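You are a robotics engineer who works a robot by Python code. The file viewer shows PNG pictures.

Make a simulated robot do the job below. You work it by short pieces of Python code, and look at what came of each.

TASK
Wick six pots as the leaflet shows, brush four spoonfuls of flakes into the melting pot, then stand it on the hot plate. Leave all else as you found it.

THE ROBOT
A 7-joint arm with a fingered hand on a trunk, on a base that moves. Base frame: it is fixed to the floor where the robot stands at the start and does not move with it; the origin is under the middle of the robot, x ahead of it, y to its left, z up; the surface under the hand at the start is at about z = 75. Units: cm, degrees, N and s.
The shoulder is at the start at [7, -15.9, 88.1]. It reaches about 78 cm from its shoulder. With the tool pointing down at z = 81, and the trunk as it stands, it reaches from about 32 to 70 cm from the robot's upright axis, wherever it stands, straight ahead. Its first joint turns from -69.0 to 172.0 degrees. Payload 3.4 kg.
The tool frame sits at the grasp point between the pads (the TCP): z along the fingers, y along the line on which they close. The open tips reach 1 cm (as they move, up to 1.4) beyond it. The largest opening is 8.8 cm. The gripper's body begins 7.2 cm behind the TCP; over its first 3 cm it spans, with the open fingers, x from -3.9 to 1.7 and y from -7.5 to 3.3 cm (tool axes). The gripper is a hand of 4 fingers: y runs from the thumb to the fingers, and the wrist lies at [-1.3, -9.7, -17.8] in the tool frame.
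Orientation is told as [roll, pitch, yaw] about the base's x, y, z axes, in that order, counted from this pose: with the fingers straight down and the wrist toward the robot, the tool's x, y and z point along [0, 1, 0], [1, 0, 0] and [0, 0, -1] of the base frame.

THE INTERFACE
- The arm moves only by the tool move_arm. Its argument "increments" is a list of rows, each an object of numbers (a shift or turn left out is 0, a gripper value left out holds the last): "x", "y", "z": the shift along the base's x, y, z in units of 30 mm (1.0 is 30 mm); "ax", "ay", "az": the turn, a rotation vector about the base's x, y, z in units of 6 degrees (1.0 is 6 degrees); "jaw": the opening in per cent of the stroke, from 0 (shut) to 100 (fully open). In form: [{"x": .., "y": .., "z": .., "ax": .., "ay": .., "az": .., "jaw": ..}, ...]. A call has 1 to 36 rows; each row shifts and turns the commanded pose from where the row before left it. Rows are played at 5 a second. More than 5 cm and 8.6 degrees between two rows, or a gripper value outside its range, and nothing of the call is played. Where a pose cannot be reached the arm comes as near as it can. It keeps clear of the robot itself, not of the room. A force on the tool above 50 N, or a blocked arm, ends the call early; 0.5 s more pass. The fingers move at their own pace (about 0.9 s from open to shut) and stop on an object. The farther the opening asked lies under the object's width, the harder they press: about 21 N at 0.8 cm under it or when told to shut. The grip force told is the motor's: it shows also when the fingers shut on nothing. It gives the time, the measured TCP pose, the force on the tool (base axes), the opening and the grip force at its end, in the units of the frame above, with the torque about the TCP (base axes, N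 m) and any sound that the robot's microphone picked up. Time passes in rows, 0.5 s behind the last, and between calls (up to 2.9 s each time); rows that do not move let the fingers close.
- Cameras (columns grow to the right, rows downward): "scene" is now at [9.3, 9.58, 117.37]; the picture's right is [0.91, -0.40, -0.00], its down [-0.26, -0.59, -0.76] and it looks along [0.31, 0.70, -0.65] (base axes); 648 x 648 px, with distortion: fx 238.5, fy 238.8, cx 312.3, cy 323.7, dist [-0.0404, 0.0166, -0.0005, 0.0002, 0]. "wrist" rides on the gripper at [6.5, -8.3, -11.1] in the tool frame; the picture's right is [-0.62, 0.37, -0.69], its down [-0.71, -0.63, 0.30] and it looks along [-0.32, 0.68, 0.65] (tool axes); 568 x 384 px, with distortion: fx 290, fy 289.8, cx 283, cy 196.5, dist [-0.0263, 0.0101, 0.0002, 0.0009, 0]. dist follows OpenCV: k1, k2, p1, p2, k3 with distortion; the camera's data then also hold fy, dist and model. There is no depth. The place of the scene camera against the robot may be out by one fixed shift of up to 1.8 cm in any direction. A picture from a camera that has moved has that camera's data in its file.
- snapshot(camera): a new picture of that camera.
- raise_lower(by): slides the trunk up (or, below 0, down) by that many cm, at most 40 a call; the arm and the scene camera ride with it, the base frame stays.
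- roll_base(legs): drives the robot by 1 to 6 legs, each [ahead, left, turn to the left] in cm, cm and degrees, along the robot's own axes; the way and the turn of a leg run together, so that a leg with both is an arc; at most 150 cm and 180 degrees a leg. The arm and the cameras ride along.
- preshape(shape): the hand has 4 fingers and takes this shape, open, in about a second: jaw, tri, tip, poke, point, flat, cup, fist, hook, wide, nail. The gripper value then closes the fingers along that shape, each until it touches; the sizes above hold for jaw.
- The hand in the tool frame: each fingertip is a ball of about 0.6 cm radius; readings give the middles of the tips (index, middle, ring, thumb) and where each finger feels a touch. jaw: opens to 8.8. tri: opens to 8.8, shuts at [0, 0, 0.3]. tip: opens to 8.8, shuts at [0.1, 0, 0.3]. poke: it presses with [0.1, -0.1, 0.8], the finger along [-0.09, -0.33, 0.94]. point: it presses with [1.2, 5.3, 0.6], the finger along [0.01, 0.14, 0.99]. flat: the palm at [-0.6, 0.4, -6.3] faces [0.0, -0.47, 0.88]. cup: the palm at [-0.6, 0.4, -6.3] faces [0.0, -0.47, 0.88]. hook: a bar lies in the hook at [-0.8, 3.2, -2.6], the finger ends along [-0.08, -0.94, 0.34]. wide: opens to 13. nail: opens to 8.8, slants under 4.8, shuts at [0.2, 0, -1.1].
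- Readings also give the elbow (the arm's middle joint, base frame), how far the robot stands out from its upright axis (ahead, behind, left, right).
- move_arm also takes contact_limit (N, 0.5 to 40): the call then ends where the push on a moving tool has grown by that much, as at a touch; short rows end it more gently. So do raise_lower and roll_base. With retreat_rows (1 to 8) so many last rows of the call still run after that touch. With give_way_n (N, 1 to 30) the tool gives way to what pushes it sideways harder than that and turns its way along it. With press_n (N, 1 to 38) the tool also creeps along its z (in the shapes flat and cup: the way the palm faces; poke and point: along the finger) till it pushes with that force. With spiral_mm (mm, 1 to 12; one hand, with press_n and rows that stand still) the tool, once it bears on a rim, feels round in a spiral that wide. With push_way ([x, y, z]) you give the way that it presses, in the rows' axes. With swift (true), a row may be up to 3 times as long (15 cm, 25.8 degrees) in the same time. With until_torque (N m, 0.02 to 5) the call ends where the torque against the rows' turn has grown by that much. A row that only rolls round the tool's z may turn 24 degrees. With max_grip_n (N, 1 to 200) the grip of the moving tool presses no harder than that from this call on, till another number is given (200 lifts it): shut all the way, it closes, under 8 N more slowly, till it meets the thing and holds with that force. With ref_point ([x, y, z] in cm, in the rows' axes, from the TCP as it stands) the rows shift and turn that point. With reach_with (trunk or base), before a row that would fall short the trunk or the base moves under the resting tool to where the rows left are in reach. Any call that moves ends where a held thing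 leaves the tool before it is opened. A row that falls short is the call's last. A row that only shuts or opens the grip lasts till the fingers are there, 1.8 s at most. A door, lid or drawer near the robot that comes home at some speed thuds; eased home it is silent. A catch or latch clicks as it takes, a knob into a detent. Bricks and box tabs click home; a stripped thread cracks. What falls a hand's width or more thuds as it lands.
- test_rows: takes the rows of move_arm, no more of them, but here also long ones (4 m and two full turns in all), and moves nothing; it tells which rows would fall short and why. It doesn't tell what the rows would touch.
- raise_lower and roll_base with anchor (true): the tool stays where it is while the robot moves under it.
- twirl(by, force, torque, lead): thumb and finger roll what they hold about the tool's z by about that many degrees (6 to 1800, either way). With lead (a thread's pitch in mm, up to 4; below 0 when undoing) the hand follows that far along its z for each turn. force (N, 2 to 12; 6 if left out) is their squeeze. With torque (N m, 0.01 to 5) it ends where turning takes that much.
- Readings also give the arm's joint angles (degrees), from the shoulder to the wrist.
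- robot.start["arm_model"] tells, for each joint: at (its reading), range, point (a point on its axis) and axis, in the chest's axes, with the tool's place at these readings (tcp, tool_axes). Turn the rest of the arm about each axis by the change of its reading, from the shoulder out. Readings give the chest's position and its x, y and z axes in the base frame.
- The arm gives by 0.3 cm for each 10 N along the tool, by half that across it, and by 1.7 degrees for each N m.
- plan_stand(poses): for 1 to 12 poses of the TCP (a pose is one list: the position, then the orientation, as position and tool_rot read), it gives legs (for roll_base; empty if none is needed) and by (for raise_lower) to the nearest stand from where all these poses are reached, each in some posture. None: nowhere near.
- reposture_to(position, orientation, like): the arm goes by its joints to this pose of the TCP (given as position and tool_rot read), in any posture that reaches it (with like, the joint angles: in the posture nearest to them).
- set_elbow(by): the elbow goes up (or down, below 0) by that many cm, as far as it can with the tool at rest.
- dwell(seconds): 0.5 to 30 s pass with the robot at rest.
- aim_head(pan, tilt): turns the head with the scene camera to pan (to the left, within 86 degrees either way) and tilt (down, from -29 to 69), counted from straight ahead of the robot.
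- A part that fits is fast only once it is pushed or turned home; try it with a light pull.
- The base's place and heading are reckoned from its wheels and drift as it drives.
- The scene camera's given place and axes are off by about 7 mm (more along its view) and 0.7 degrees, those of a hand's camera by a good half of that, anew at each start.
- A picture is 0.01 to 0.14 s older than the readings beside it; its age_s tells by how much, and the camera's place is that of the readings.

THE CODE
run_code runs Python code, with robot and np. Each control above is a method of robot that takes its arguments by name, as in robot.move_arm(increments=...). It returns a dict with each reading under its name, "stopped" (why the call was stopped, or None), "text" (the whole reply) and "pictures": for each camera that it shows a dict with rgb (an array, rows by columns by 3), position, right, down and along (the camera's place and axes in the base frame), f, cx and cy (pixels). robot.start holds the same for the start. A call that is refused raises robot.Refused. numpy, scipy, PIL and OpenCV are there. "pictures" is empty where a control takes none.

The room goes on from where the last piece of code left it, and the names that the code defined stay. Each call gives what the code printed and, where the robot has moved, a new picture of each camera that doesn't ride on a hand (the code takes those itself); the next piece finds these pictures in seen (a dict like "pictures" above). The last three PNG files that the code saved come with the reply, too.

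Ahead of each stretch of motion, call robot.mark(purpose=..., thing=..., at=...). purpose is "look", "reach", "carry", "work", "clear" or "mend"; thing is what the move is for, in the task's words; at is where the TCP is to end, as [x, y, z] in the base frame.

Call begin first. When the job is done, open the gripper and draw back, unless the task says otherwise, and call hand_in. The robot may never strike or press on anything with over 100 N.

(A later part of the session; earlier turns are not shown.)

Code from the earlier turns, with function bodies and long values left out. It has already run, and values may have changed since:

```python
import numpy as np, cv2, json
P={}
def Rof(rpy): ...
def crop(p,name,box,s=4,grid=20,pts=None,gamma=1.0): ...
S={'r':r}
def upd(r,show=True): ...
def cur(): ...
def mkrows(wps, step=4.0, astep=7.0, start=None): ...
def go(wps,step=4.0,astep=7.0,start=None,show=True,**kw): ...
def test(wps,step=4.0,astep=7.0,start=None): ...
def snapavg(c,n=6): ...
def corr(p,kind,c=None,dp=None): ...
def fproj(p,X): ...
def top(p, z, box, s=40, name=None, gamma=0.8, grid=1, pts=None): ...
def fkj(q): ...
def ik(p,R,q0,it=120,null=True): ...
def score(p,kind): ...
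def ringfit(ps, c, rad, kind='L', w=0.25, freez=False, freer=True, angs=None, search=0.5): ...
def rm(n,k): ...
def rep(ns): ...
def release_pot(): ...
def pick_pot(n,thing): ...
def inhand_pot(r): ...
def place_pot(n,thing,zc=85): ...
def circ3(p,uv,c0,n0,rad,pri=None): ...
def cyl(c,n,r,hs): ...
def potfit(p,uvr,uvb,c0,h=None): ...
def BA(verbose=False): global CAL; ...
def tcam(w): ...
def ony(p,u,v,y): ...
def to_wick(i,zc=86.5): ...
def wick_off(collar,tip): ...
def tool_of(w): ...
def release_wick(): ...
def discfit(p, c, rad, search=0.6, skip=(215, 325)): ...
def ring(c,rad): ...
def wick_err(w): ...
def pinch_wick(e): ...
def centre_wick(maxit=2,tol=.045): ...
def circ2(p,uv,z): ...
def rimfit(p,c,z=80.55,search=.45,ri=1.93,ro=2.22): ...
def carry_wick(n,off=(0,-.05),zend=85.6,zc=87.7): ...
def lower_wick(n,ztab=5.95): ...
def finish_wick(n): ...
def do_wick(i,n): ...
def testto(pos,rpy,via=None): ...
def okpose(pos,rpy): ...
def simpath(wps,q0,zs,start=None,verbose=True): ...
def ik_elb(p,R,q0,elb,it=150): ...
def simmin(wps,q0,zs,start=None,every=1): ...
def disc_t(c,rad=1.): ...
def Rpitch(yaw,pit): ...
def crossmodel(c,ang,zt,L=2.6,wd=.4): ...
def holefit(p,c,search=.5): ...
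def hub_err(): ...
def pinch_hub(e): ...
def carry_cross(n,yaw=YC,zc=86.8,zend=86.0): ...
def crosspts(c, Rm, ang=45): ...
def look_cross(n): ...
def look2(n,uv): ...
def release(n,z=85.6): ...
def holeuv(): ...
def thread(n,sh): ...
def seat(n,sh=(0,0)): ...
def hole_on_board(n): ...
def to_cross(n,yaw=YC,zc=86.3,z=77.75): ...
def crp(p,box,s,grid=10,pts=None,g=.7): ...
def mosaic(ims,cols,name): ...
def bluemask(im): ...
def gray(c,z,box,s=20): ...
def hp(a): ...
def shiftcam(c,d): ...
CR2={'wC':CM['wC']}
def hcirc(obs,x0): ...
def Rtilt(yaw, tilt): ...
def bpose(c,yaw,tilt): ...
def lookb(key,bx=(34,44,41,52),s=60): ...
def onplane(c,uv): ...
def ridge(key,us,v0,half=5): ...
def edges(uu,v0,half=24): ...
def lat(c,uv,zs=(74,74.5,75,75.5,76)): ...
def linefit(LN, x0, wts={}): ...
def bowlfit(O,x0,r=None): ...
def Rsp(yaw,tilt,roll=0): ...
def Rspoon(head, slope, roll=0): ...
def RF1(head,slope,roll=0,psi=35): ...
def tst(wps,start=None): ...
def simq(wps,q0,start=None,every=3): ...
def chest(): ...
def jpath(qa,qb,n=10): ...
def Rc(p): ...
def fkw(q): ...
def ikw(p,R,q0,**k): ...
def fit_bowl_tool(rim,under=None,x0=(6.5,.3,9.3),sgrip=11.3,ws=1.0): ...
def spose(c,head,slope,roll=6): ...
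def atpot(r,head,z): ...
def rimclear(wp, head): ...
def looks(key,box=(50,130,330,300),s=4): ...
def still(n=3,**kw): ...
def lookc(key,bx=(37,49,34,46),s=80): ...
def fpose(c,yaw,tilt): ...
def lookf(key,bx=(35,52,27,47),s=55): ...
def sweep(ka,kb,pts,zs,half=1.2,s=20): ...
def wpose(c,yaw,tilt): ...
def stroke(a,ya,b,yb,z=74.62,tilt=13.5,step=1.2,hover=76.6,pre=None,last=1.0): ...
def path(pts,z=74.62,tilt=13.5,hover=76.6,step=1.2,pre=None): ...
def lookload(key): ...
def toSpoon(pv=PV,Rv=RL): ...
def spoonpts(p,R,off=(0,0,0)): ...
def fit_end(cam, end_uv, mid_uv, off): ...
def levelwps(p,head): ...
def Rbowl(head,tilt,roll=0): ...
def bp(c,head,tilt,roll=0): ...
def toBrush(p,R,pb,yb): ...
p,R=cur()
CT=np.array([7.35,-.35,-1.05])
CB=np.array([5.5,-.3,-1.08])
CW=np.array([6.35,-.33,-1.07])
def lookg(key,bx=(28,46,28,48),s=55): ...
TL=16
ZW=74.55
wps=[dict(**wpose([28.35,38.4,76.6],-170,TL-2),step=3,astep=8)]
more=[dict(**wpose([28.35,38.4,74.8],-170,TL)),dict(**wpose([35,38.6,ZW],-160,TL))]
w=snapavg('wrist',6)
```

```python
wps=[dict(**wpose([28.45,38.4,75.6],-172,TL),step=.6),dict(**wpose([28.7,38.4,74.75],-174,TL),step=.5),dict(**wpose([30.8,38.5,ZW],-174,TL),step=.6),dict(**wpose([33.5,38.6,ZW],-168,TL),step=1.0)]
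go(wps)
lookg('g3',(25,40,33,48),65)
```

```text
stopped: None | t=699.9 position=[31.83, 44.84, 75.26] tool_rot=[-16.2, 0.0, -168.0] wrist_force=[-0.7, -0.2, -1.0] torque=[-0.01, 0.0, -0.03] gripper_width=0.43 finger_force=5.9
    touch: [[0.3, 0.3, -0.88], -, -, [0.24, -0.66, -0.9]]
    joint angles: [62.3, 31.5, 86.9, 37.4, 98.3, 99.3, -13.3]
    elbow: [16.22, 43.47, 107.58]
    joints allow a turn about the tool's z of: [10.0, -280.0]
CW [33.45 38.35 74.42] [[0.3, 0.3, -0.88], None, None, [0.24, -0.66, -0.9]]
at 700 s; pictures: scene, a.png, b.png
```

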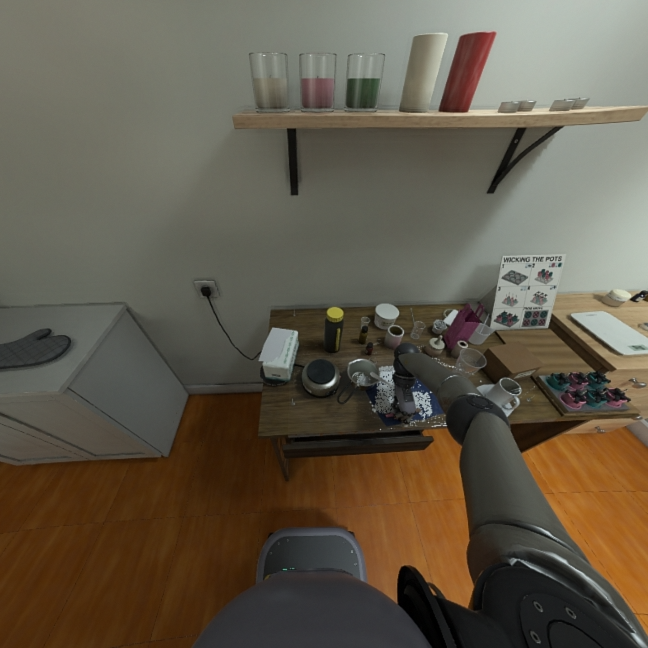

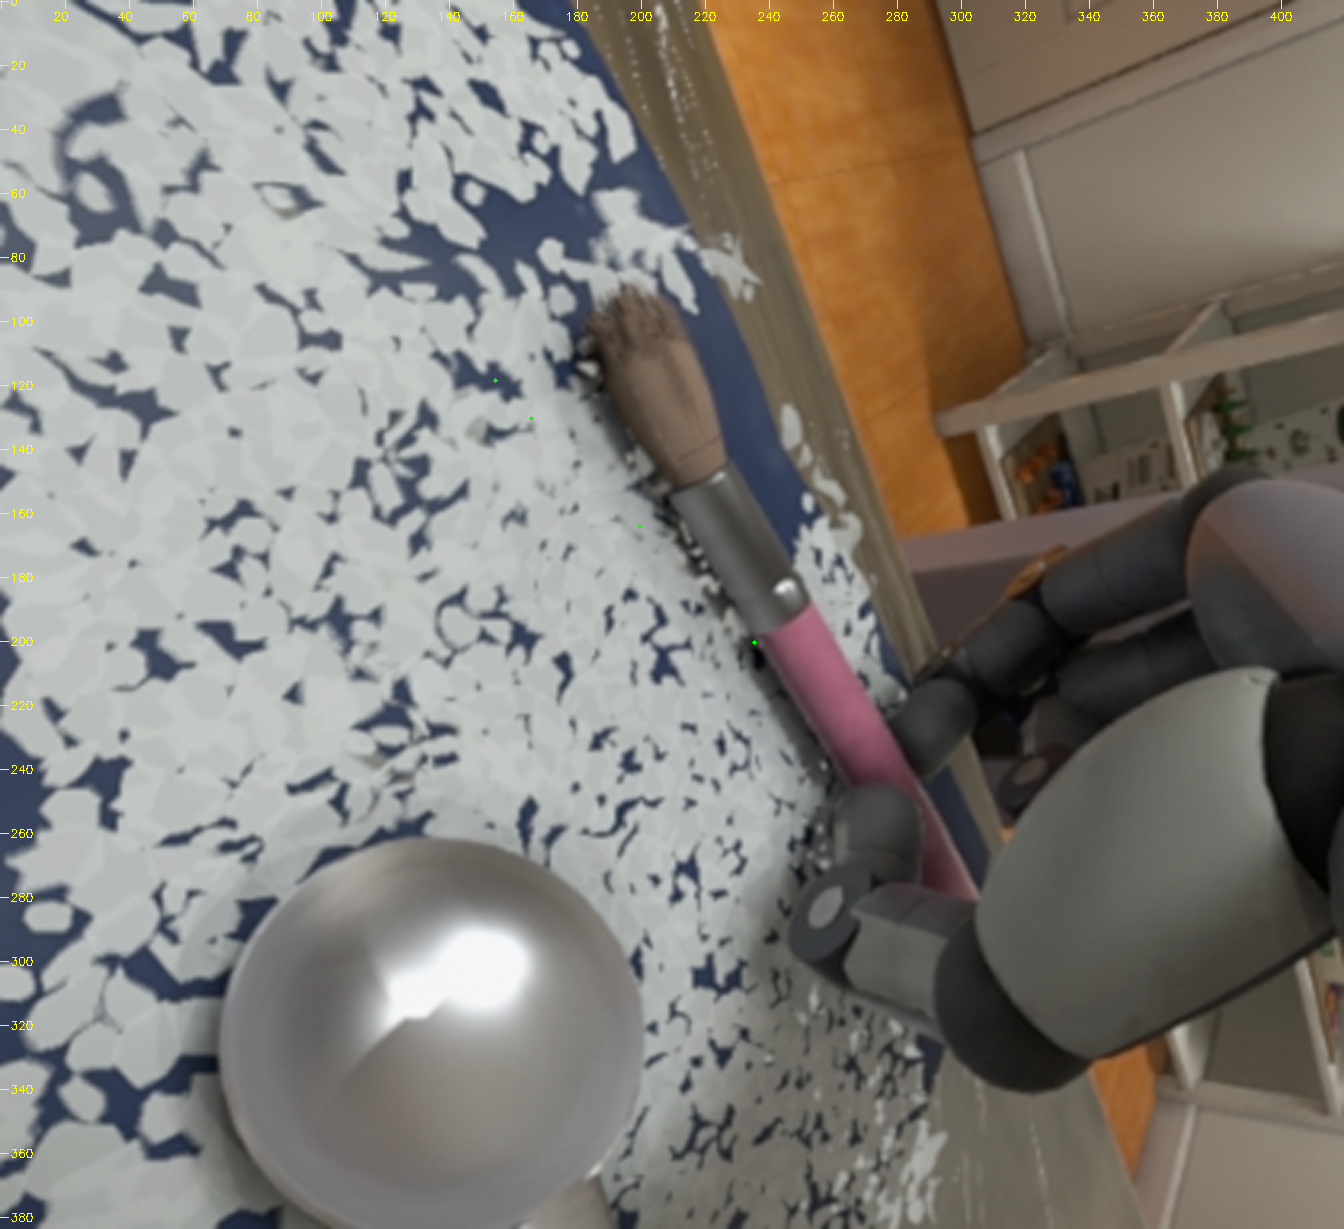

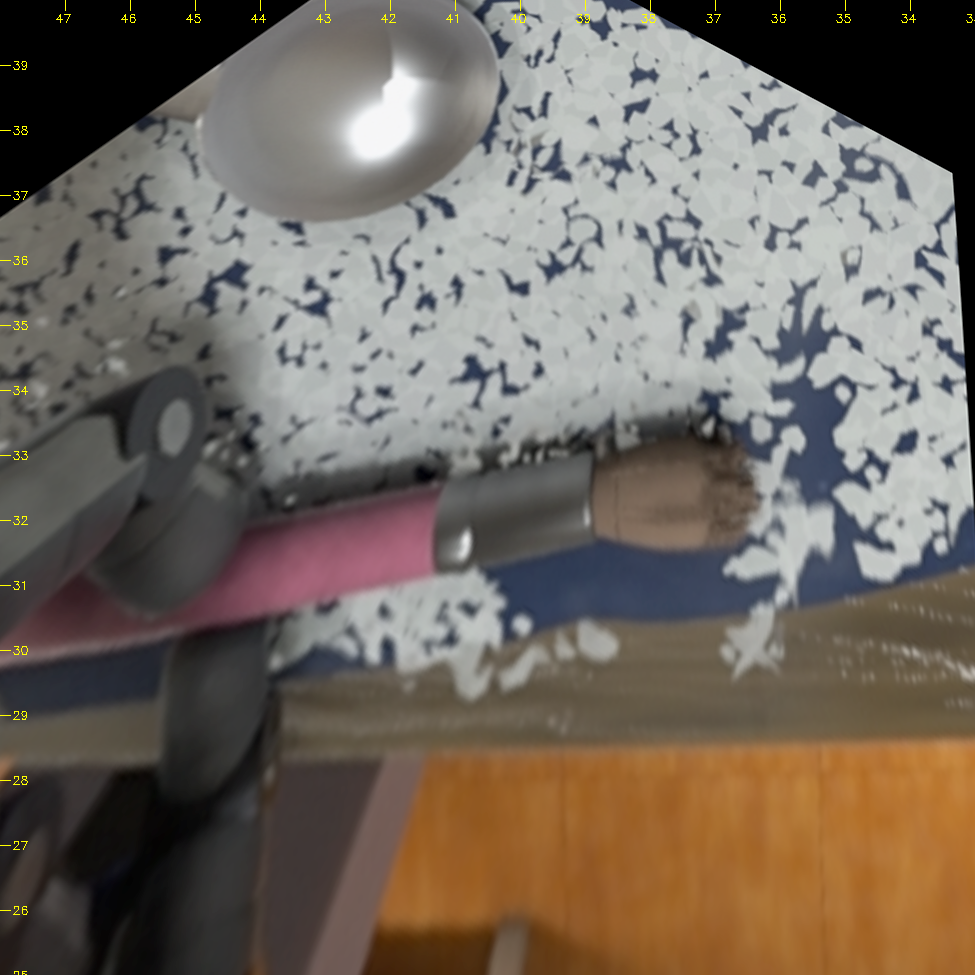

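```python
wps=[dict(**wpose([35.6,38.2,ZW+.05],-150,TL),step=1.0,astep=6),dict(**wpose([37.3,38.7,ZW+.05],-132,TL),step=.9,astep=6),dict(**wpose([38.0,39.5,ZW+.05],-120,TL),step=.7,astep=6),dict(**wpose([38.35,40.15,ZW+.05],-116,TL),step=.4)]
print(test(wps)['every row is in reach'])
go(wps)
lookg('g4',(28,44,32,48),60)
```

```text
12 every row is in reach
fingertips at the last pose, as now bent (base frame): [[32.7, 41.7, 76.3], [33.1, 42.5, 80.2], [32.1, 43.2, 81.2], [33.3, 43.3, 76.3]]

stopped: None | t=706.6 position=[32.58, 42.64, 75.29] tool_rot=[-15.9, 0.2, -116.0] wrist_force=[0.2, -0.6, 0.7] torque=[-0.02, -0.03, 0.0] gripper_width=0.49 finger_force=5.9
    touch: [[0.2, 0.27, -0.85], -, -, [0.08, -0.49, -0.91]]
    joint angles: [68.6, 33.9, 72.5, 56.7, 78.1, 93.7, -41.5]
    elbow: [16.8, 42.18, 109.26]
    joints allow a turn about the tool's z of: [20.0, -110.0]
CW [38.34 40.06 74.5 ] [[0.2, 0.27, -0.85], None, None, [0.08, -0.49, -0.91]]
at 707 s; pictures: scene, a.png, b.png
```

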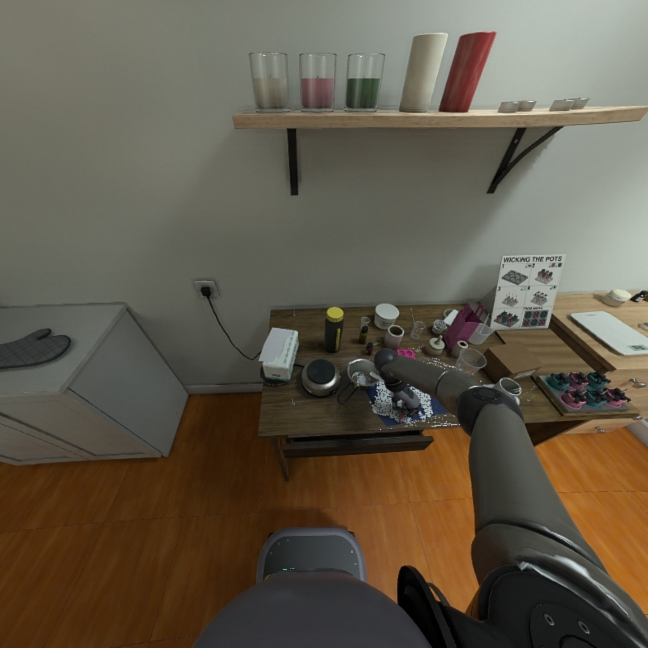

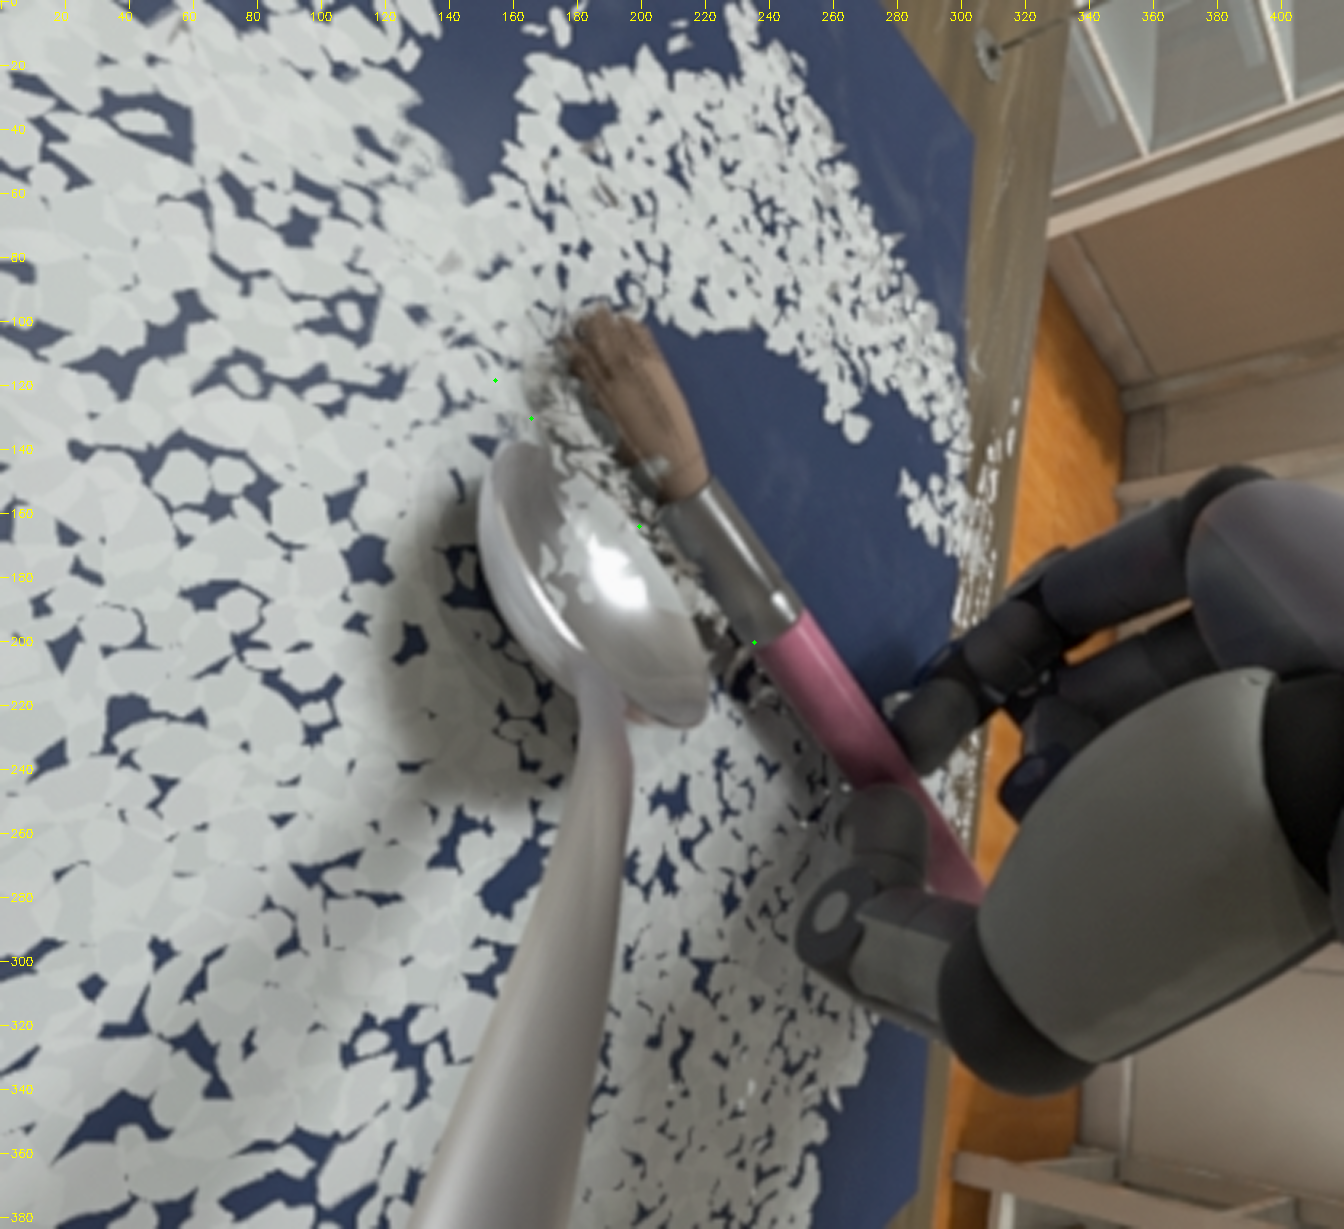

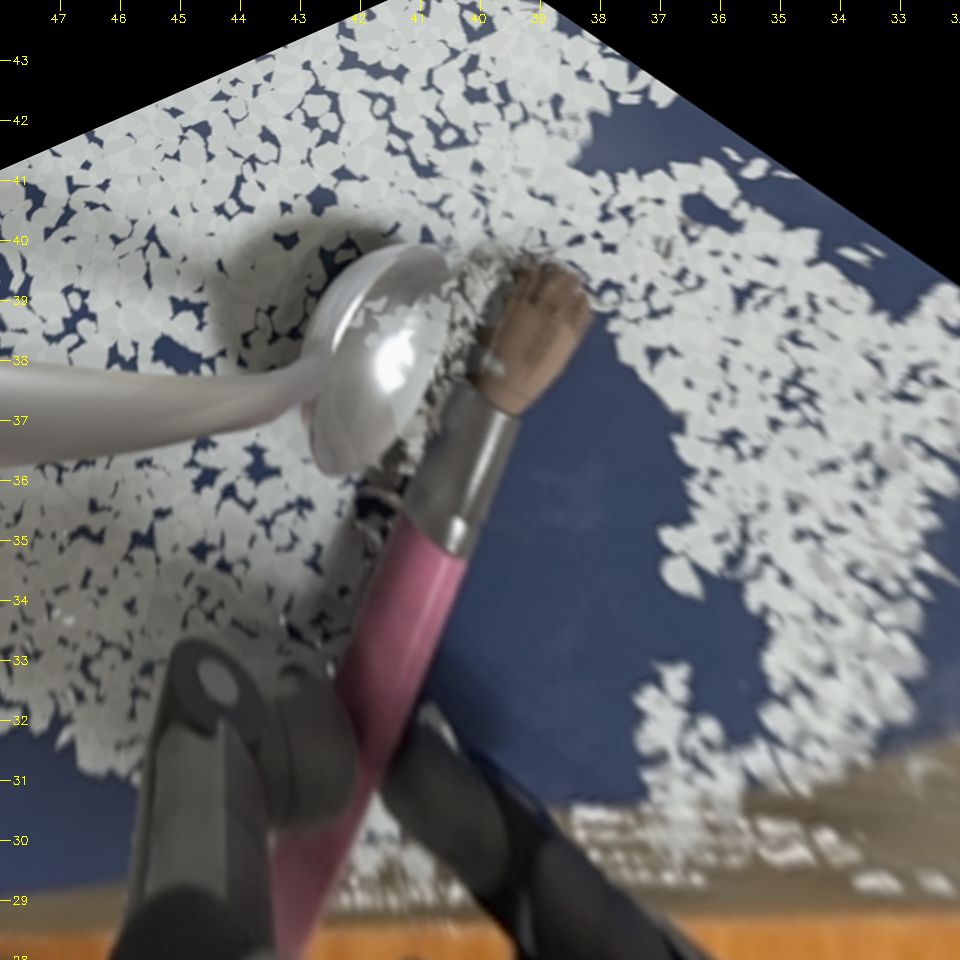

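```python
ZW=74.6
def pth(pts,z=None,tilt=None,hover=76.9,step=1.3,lift=True):
    z=z or ZW;tilt=tilt or TL
    p,R=cur();c=p+R@CW;yaw=S['r']['tool_rot'][2];wps=[]
    if lift: wps.append(dict(**wpose(list((c+R[:,1]*.5)[:2])+[hover],yaw,tilt-4),step=1.0))
    a=pts[0]
    wps+=[dict(**wpose([a[0],a[1],hover],a[2],tilt-4),step=3,astep=8),dict(**wpose([a[0],a[1],z],a[2],tilt),step=.9)]
    for b in pts[1:]: wps.append(dict(**wpose([b[0],b[1],z],b[2],tilt),step=b[3] if len(b)>3 else step,astep=6))
    return wps
go([dict(**wpose([38.55,40.5,ZW],-115,TL),step=.25)],show=False)
wps=pth([(36.6,31.0,-104),(37.6,37.5,-106),(38.2,39.7,-110,.9),(38.55,40.5,-114,.45)])
print(test(wps)['every row is in reach']);go(wps)
lookg('g5',(28,44,30,46),60)
```

```text
22 every row is in reach
fingertips at the last pose, as now bent (base frame): [[32.8, 42.1, 76.1], [33.2, 42.8, 80.1], [32.2, 43.5, 81.0], [33.4, 43.7, 76.3]]

stopped: None | t=716.0 position=[32.64, 42.83, 75.15] tool_rot=[-16.1, 0.2, -114.0] wrist_force=[-0.2, -0.7, -0.2] torque=[-0.01, -0.01, 0.02] gripper_width=0.51 finger_force=5.5
    touch: [[0.07, 0.38, -0.78], -, -, [0.2, -0.58, -0.89]]
    joint angles: [68.2, 33.6, 73.5, 57.0, 76.5, 94.2, -42.6]
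    elbow: [16.92, 42.56, 108.94]
    joints allow a turn about the tool's z of: [20.0, -110.0]
CW [38.66 40.42 74.4 ] [[0.07, 0.38, -0.78], None, None, [0.2, -0.58, -0.89]]
at 717 s; pictures: scene, a.png, b.png
```

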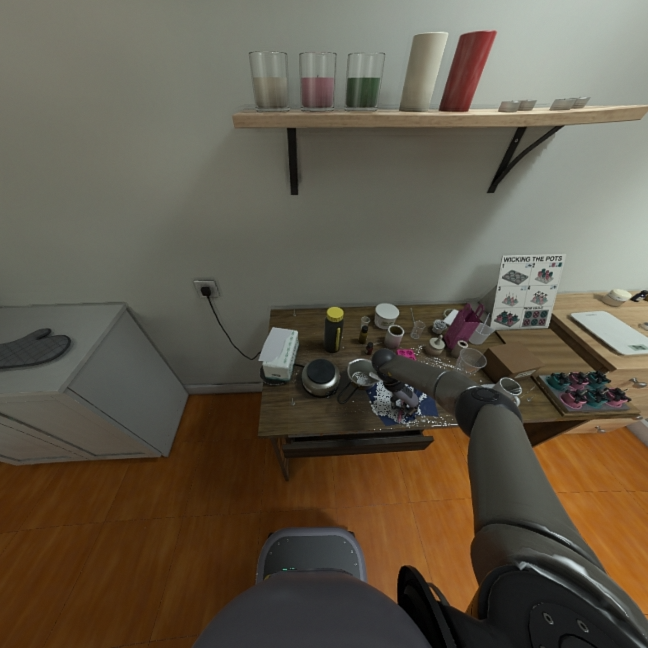

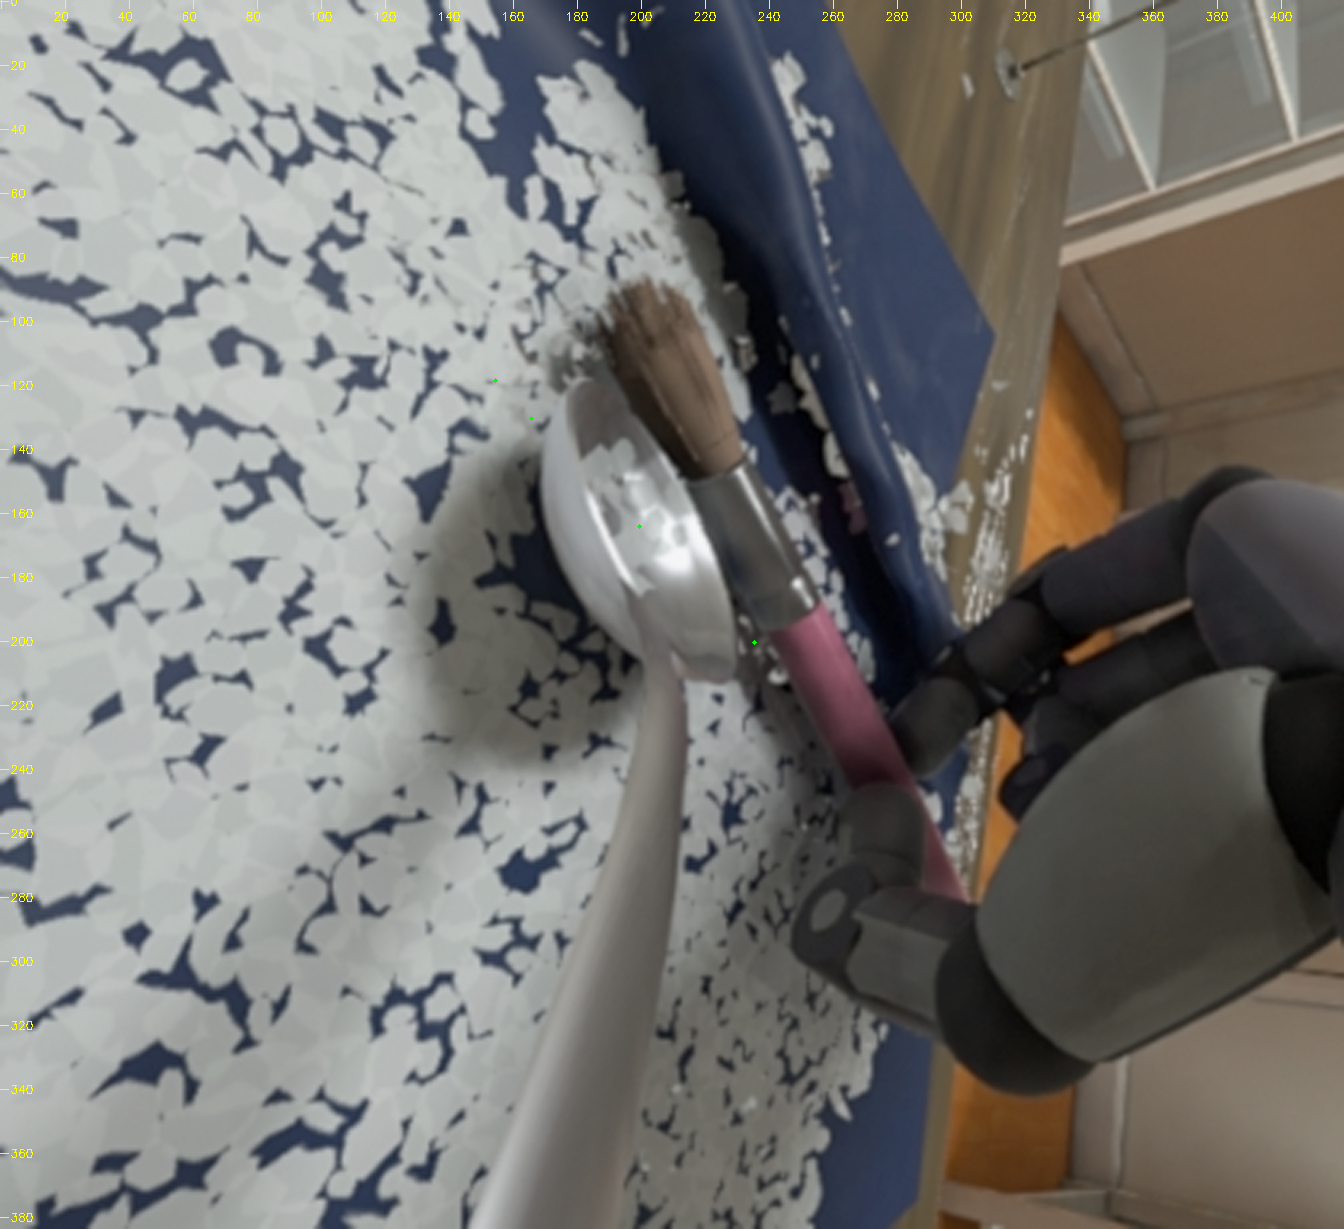

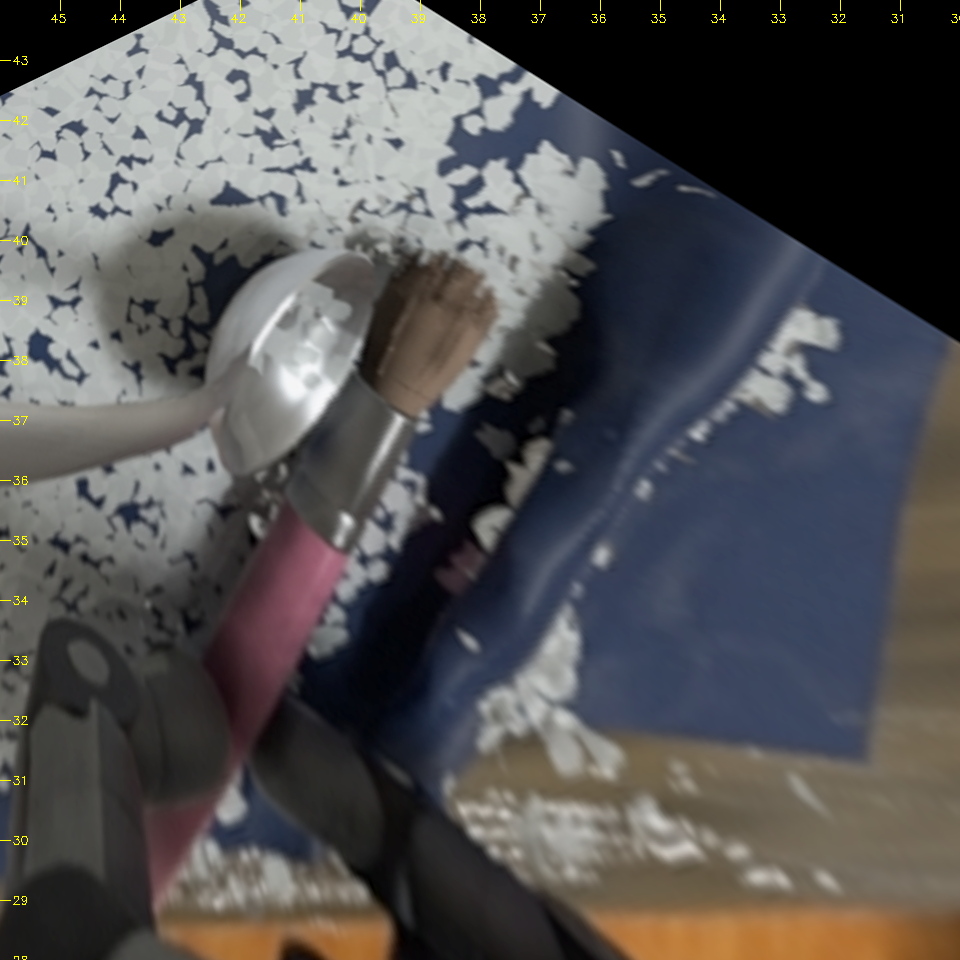

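```python
p,R=cur();c=p+R@CW
robot.mark(purpose='mend',thing='mat under the flakes',at=[30,39,80])
go([dict(**wpose(c+R[:,1]*.6+[0,0,.3],-114,TL),step=.35),dict(**wpose(list((c+R[:,1]*.8)[:2])+[77],-114,10),step=.8),dict(**wpose([37.0,37.5,80.5],-100,6),step=2)])
lookg('g6',(27,50,24,46),48)
s=snapavg('scene',6);top(corr(s,'s'),75.2,(26,54,24,58),30,'c.png',.9,grid=2)
```

```text
stopped: None | t=718.8 position=[30.38, 38.35, 79.96] tool_rot=[-6.1, 0.3, -100.2] wrist_force=[-0.6, -0.6, -0.5] torque=[0.0, -0.04, 0.01] gripper_width=0.51 finger_force=6.0
    touch: [[0.12, 0.31, -0.82], -, -, [0.09, -0.57, -0.84]]
    joint angles: [77.5, 53.9, 67.9, 89.5, 62.2, 90.3, -37.7]
    elbow: [11.71, 35.09, 113.54]
    joints allow a turn about the tool's z of: [230.0, -100.0]
CW [36.85 37.51 80.51] [[0.12, 0.31, -0.82], None, None, [0.09, -0.57, -0.84]]
at 723 s; pictures: scene, a.png, b.png, c.png
```

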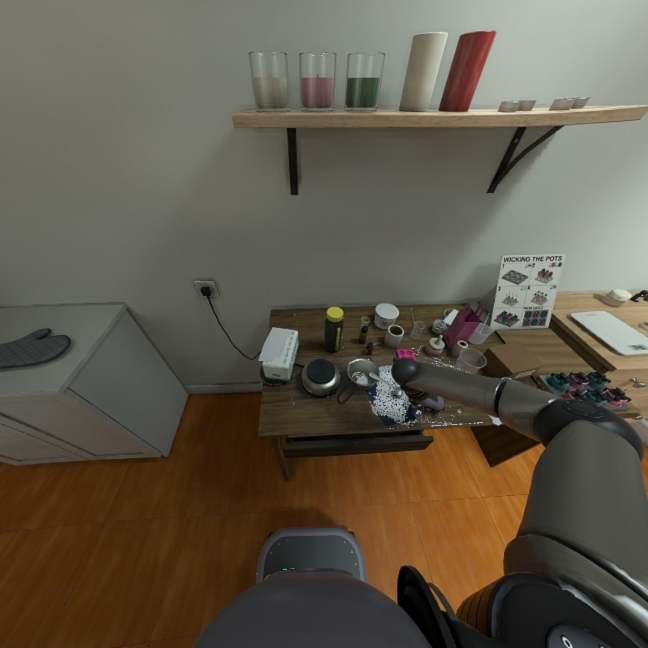

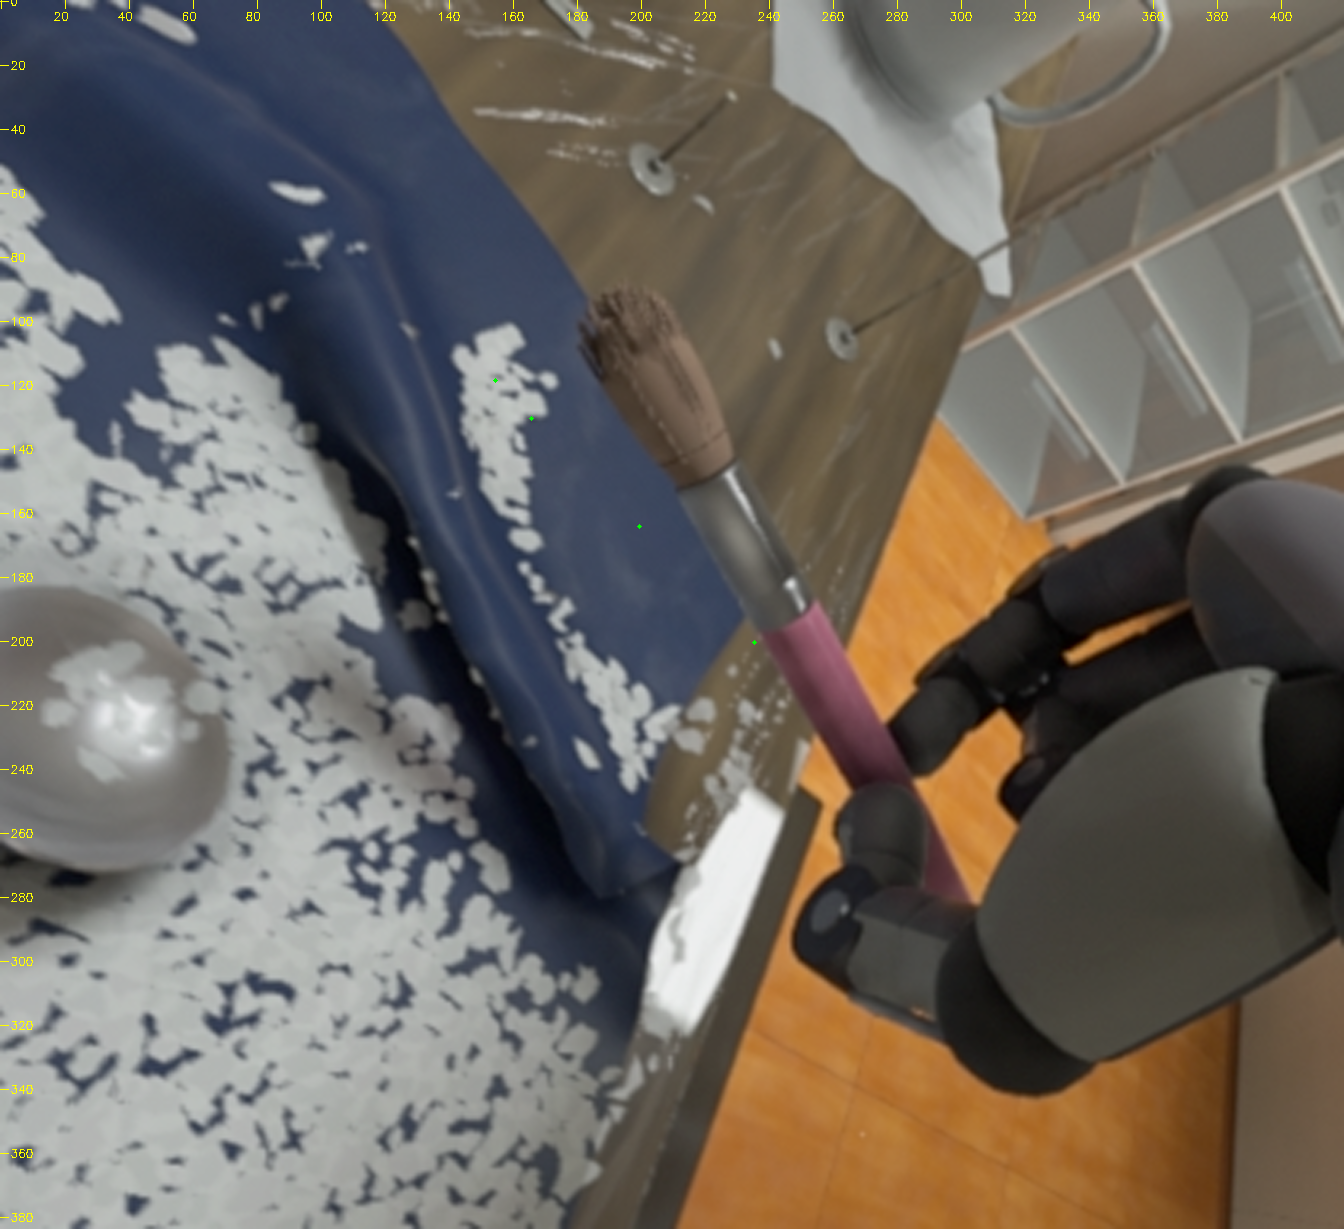

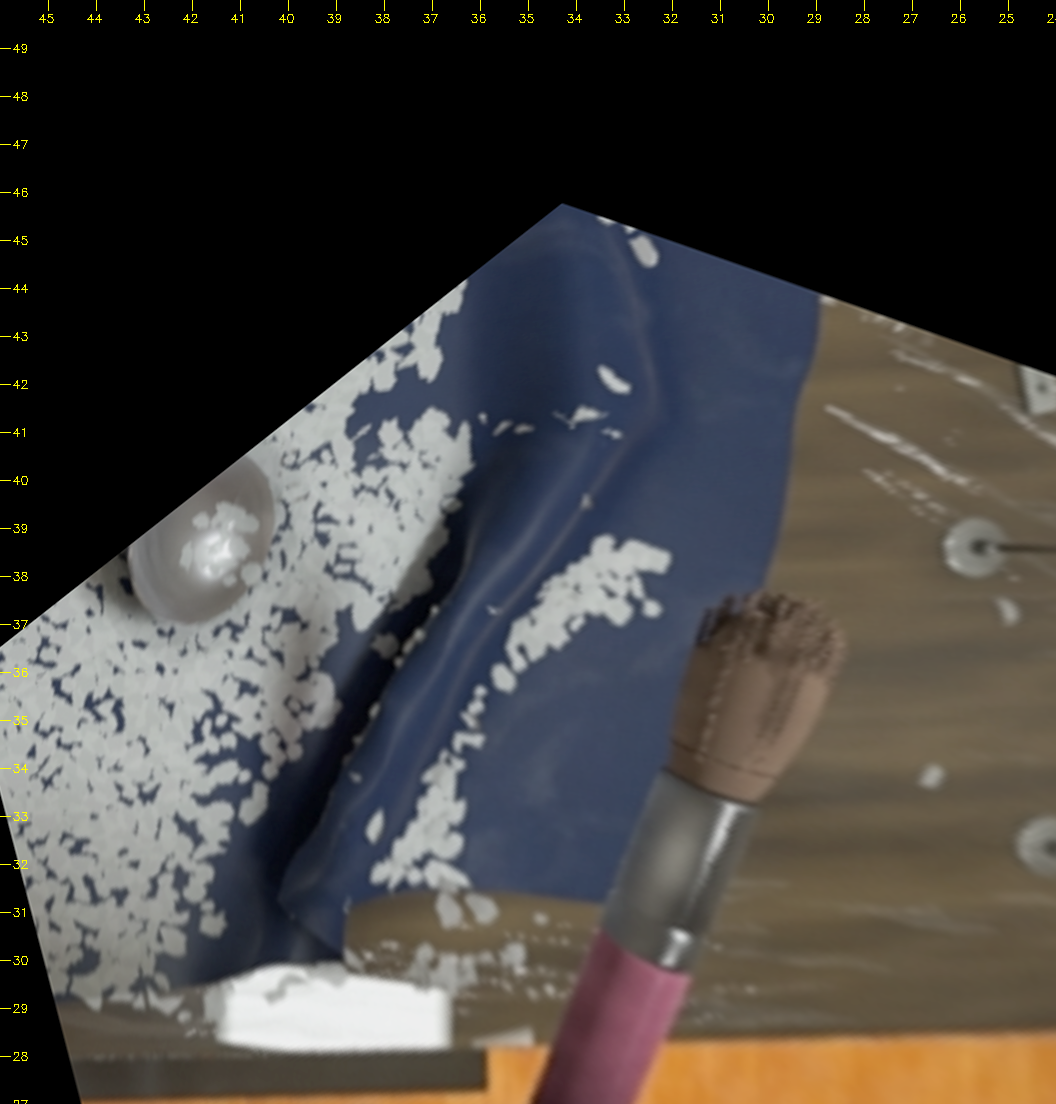

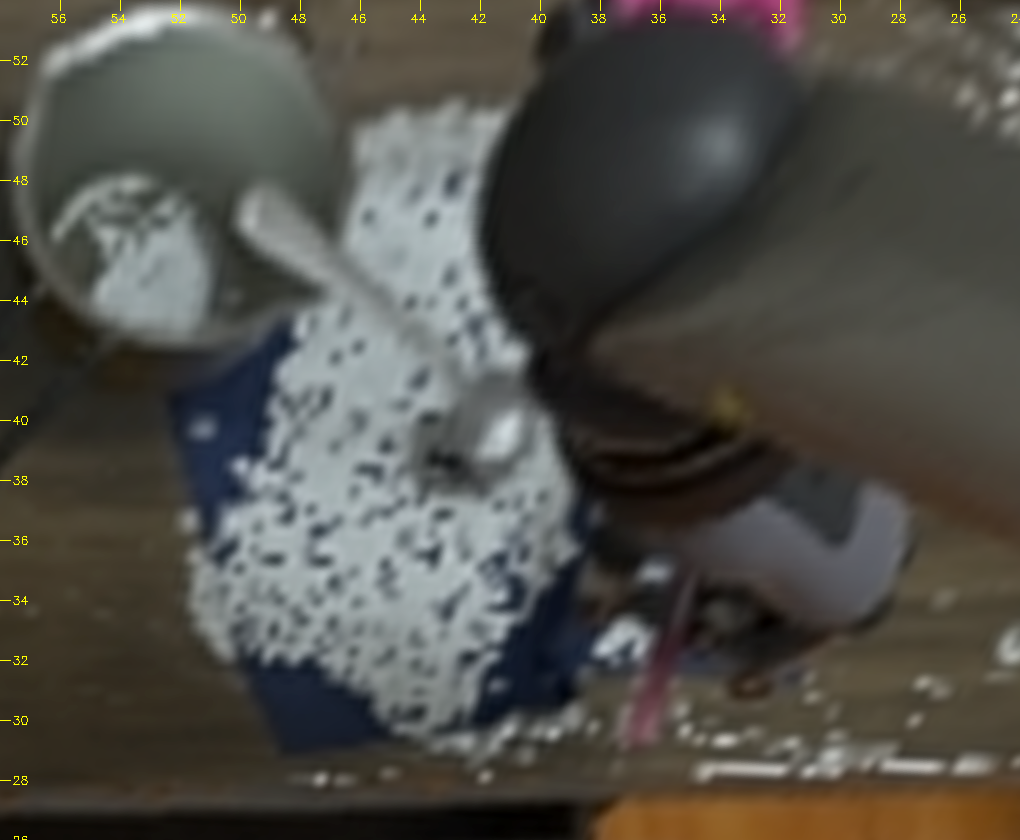

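```python
PB=np.array([32.0,52.0]);YB=-104
Rq=Rtilt(YB,5)
robot.mark(purpose='mend',thing='brush',at=[32.0,52.0,74.7])
wps=[dict(p=[29.5,47,80],R=Rtilt(-102,5),step=3.5),dict(p=[30.6,52,78.3],R=Rq,step=2.5),dict(p=[*PB,75.8],R=Rq,step=1.2),dict(p=[*PB,74.85],R=Rtilt(YB,3),step=.3),dict(p=[*PB,74.85],R=Rtilt(YB,3),n=2)]
go(wps)
lookg('k5',(27,43,42,58),55)
```

```text
stopped: None | t=726.5 position=[32.23, 51.98, 75.03] tool_rot=[-2.9, 0.0, -103.7] wrist_force=[0.1, 0.6, 0.4] torque=[0.0, 0.04, -0.05] gripper_width=0.5 finger_force=6.0
    mean force: [0.1, 0.25, -0.43]
    touch: [[0.12, 0.29, -0.76], -, -, [0.1, -0.54, -0.7]]
    joint angles: [68.8, 30.6, 70.6, 77.7, 64.8, 92.9, -20.8]
    elbow: [17.51, 43.66, 109.15]
    joints allow a turn about the tool's z of: [210.0, -290.0]
CW [38.5  50.78 75.66] [[0.12, 0.29, -0.76], None, None, [0.1, -0.54, -0.7]]
at 727 s; pictures: scene, a.png, b.png
```

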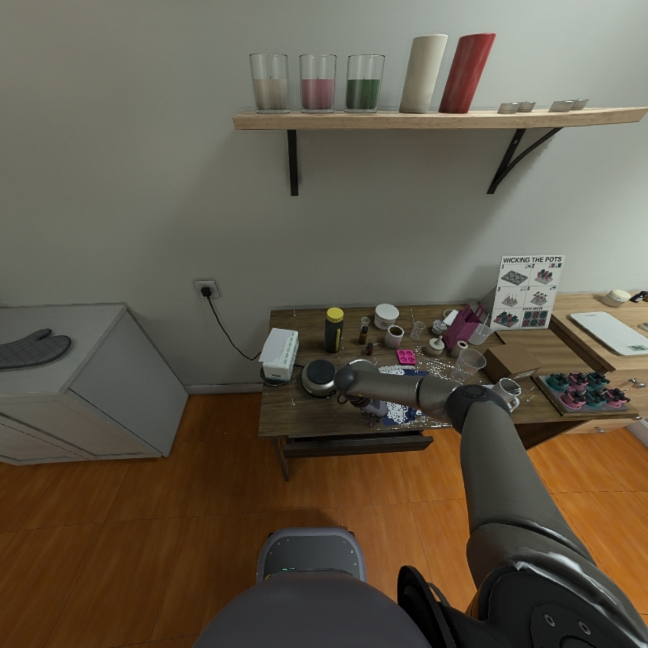

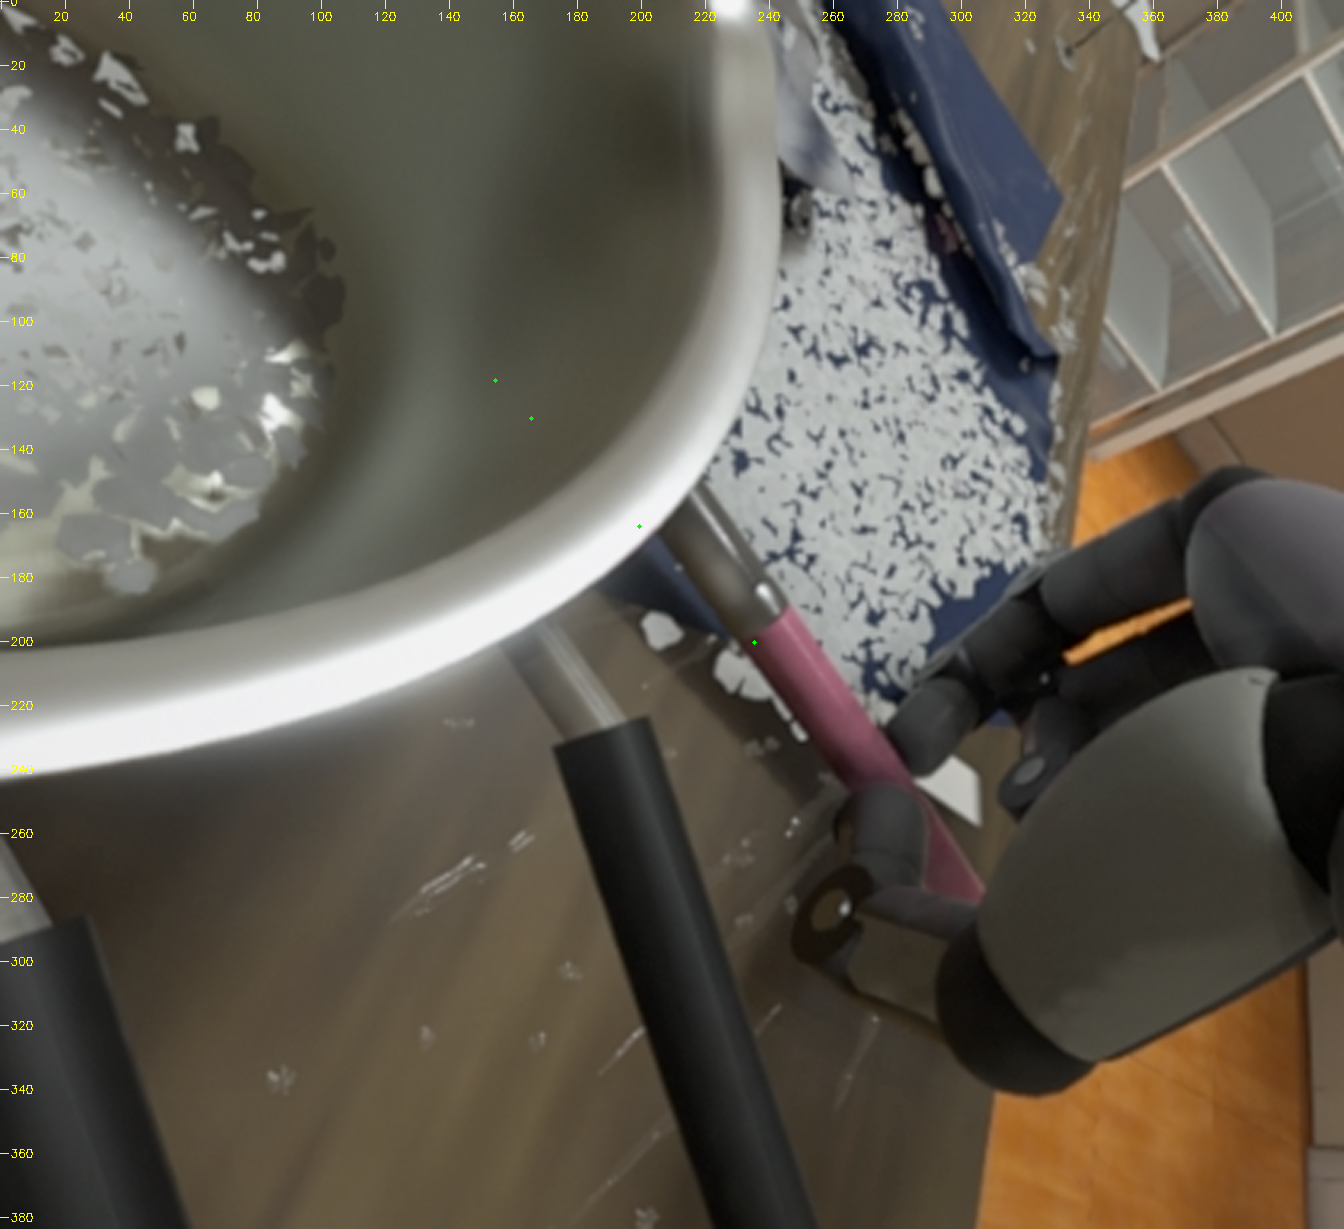

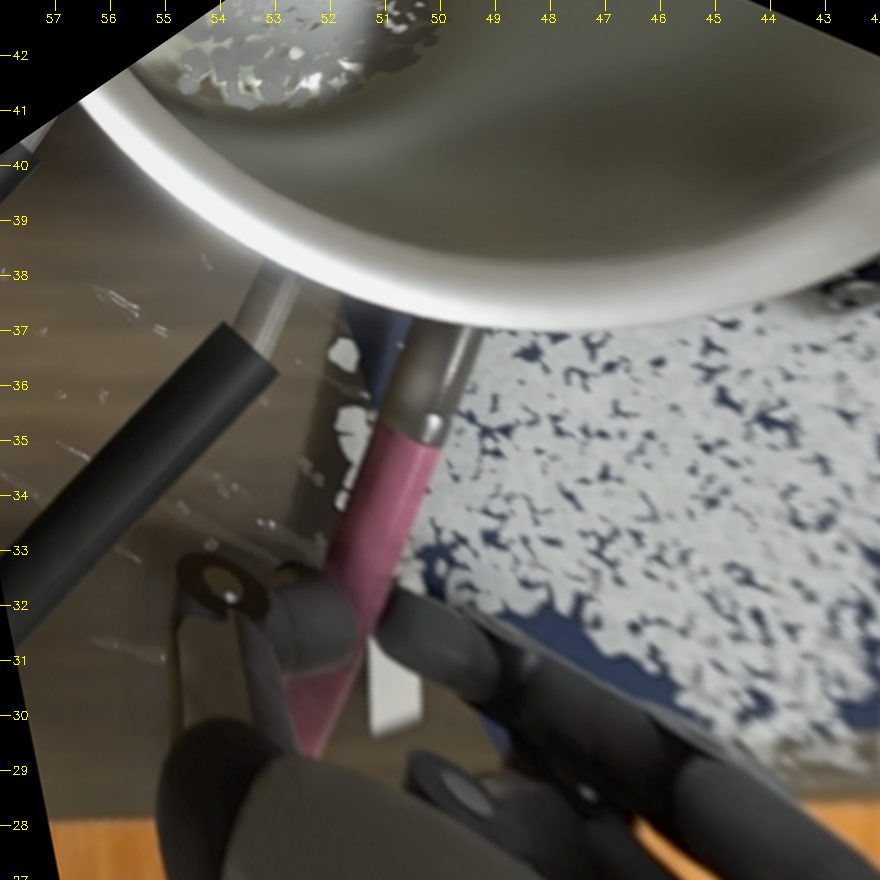

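```python
r=upd(robot.move_arm(increments=[dict(z=-.25/3),dict(z=0),dict(jaw=8),dict(jaw=13),dict(jaw=19),dict(z=0),dict(z=.6/3),dict(z=1.5/3),dict(z=2/3,x=-.5/3)]))
w=snapavg('wrist',3);P['k6']=w;CR2['k6']=corr(w,'w')
top(CR2['k6'],75.5,(26,42,44,58),60,'c.png',.8,grid=1)
robot.mark(purpose='mend',thing='mat under the flakes',at=[35,30,74.8])
go([dict(p=[32,42,80.5],R=Rof([0,0,-95]),jaw=19,step=3.5),dict(p=[34.3,33.3,79.0],R=Rof([0,0,-80]),jaw=19,step=3)])
lookg('m1',(27,50,22,44),48)
```

```text
stopped: None | t=732.9 position=[31.55, 52.02, 78.94] tool_rot=[-2.8, 0.1, -103.8] wrist_force=[0.2, -0.2, 0.4] torque=[0.0, 0.03, -0.05] gripper_width=1.66 finger_force=0.0
    joint angles: [72.6, 35.1, 72.5, 86.6, 65.9, 98.2, -19.2]
    elbow: [16.91, 41.9, 110.86]
    joints allow a turn about the tool's z of: [210.0, -300.0]
stopped: None | t=735.6 position=[34.51, 33.18, 78.75] tool_rot=[-0.2, -0.5, -80.0] wrist_force=[0.1, -0.5, -0.1] torque=[0.0, -0.01, 0.01] gripper_width=1.66 finger_force=0.0
    joint angles: [78.9, 58.0, 62.5, 86.7, 48.5, 72.2, -51.7]
    elbow: [10.21, 33.54, 114.47]
    joints allow a turn about the tool's z of: [80.0, -80.0]
CW [40.83 34.69 79.8 ] None
at 736 s; pictures: scene, c.png, a.png, b.png
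```

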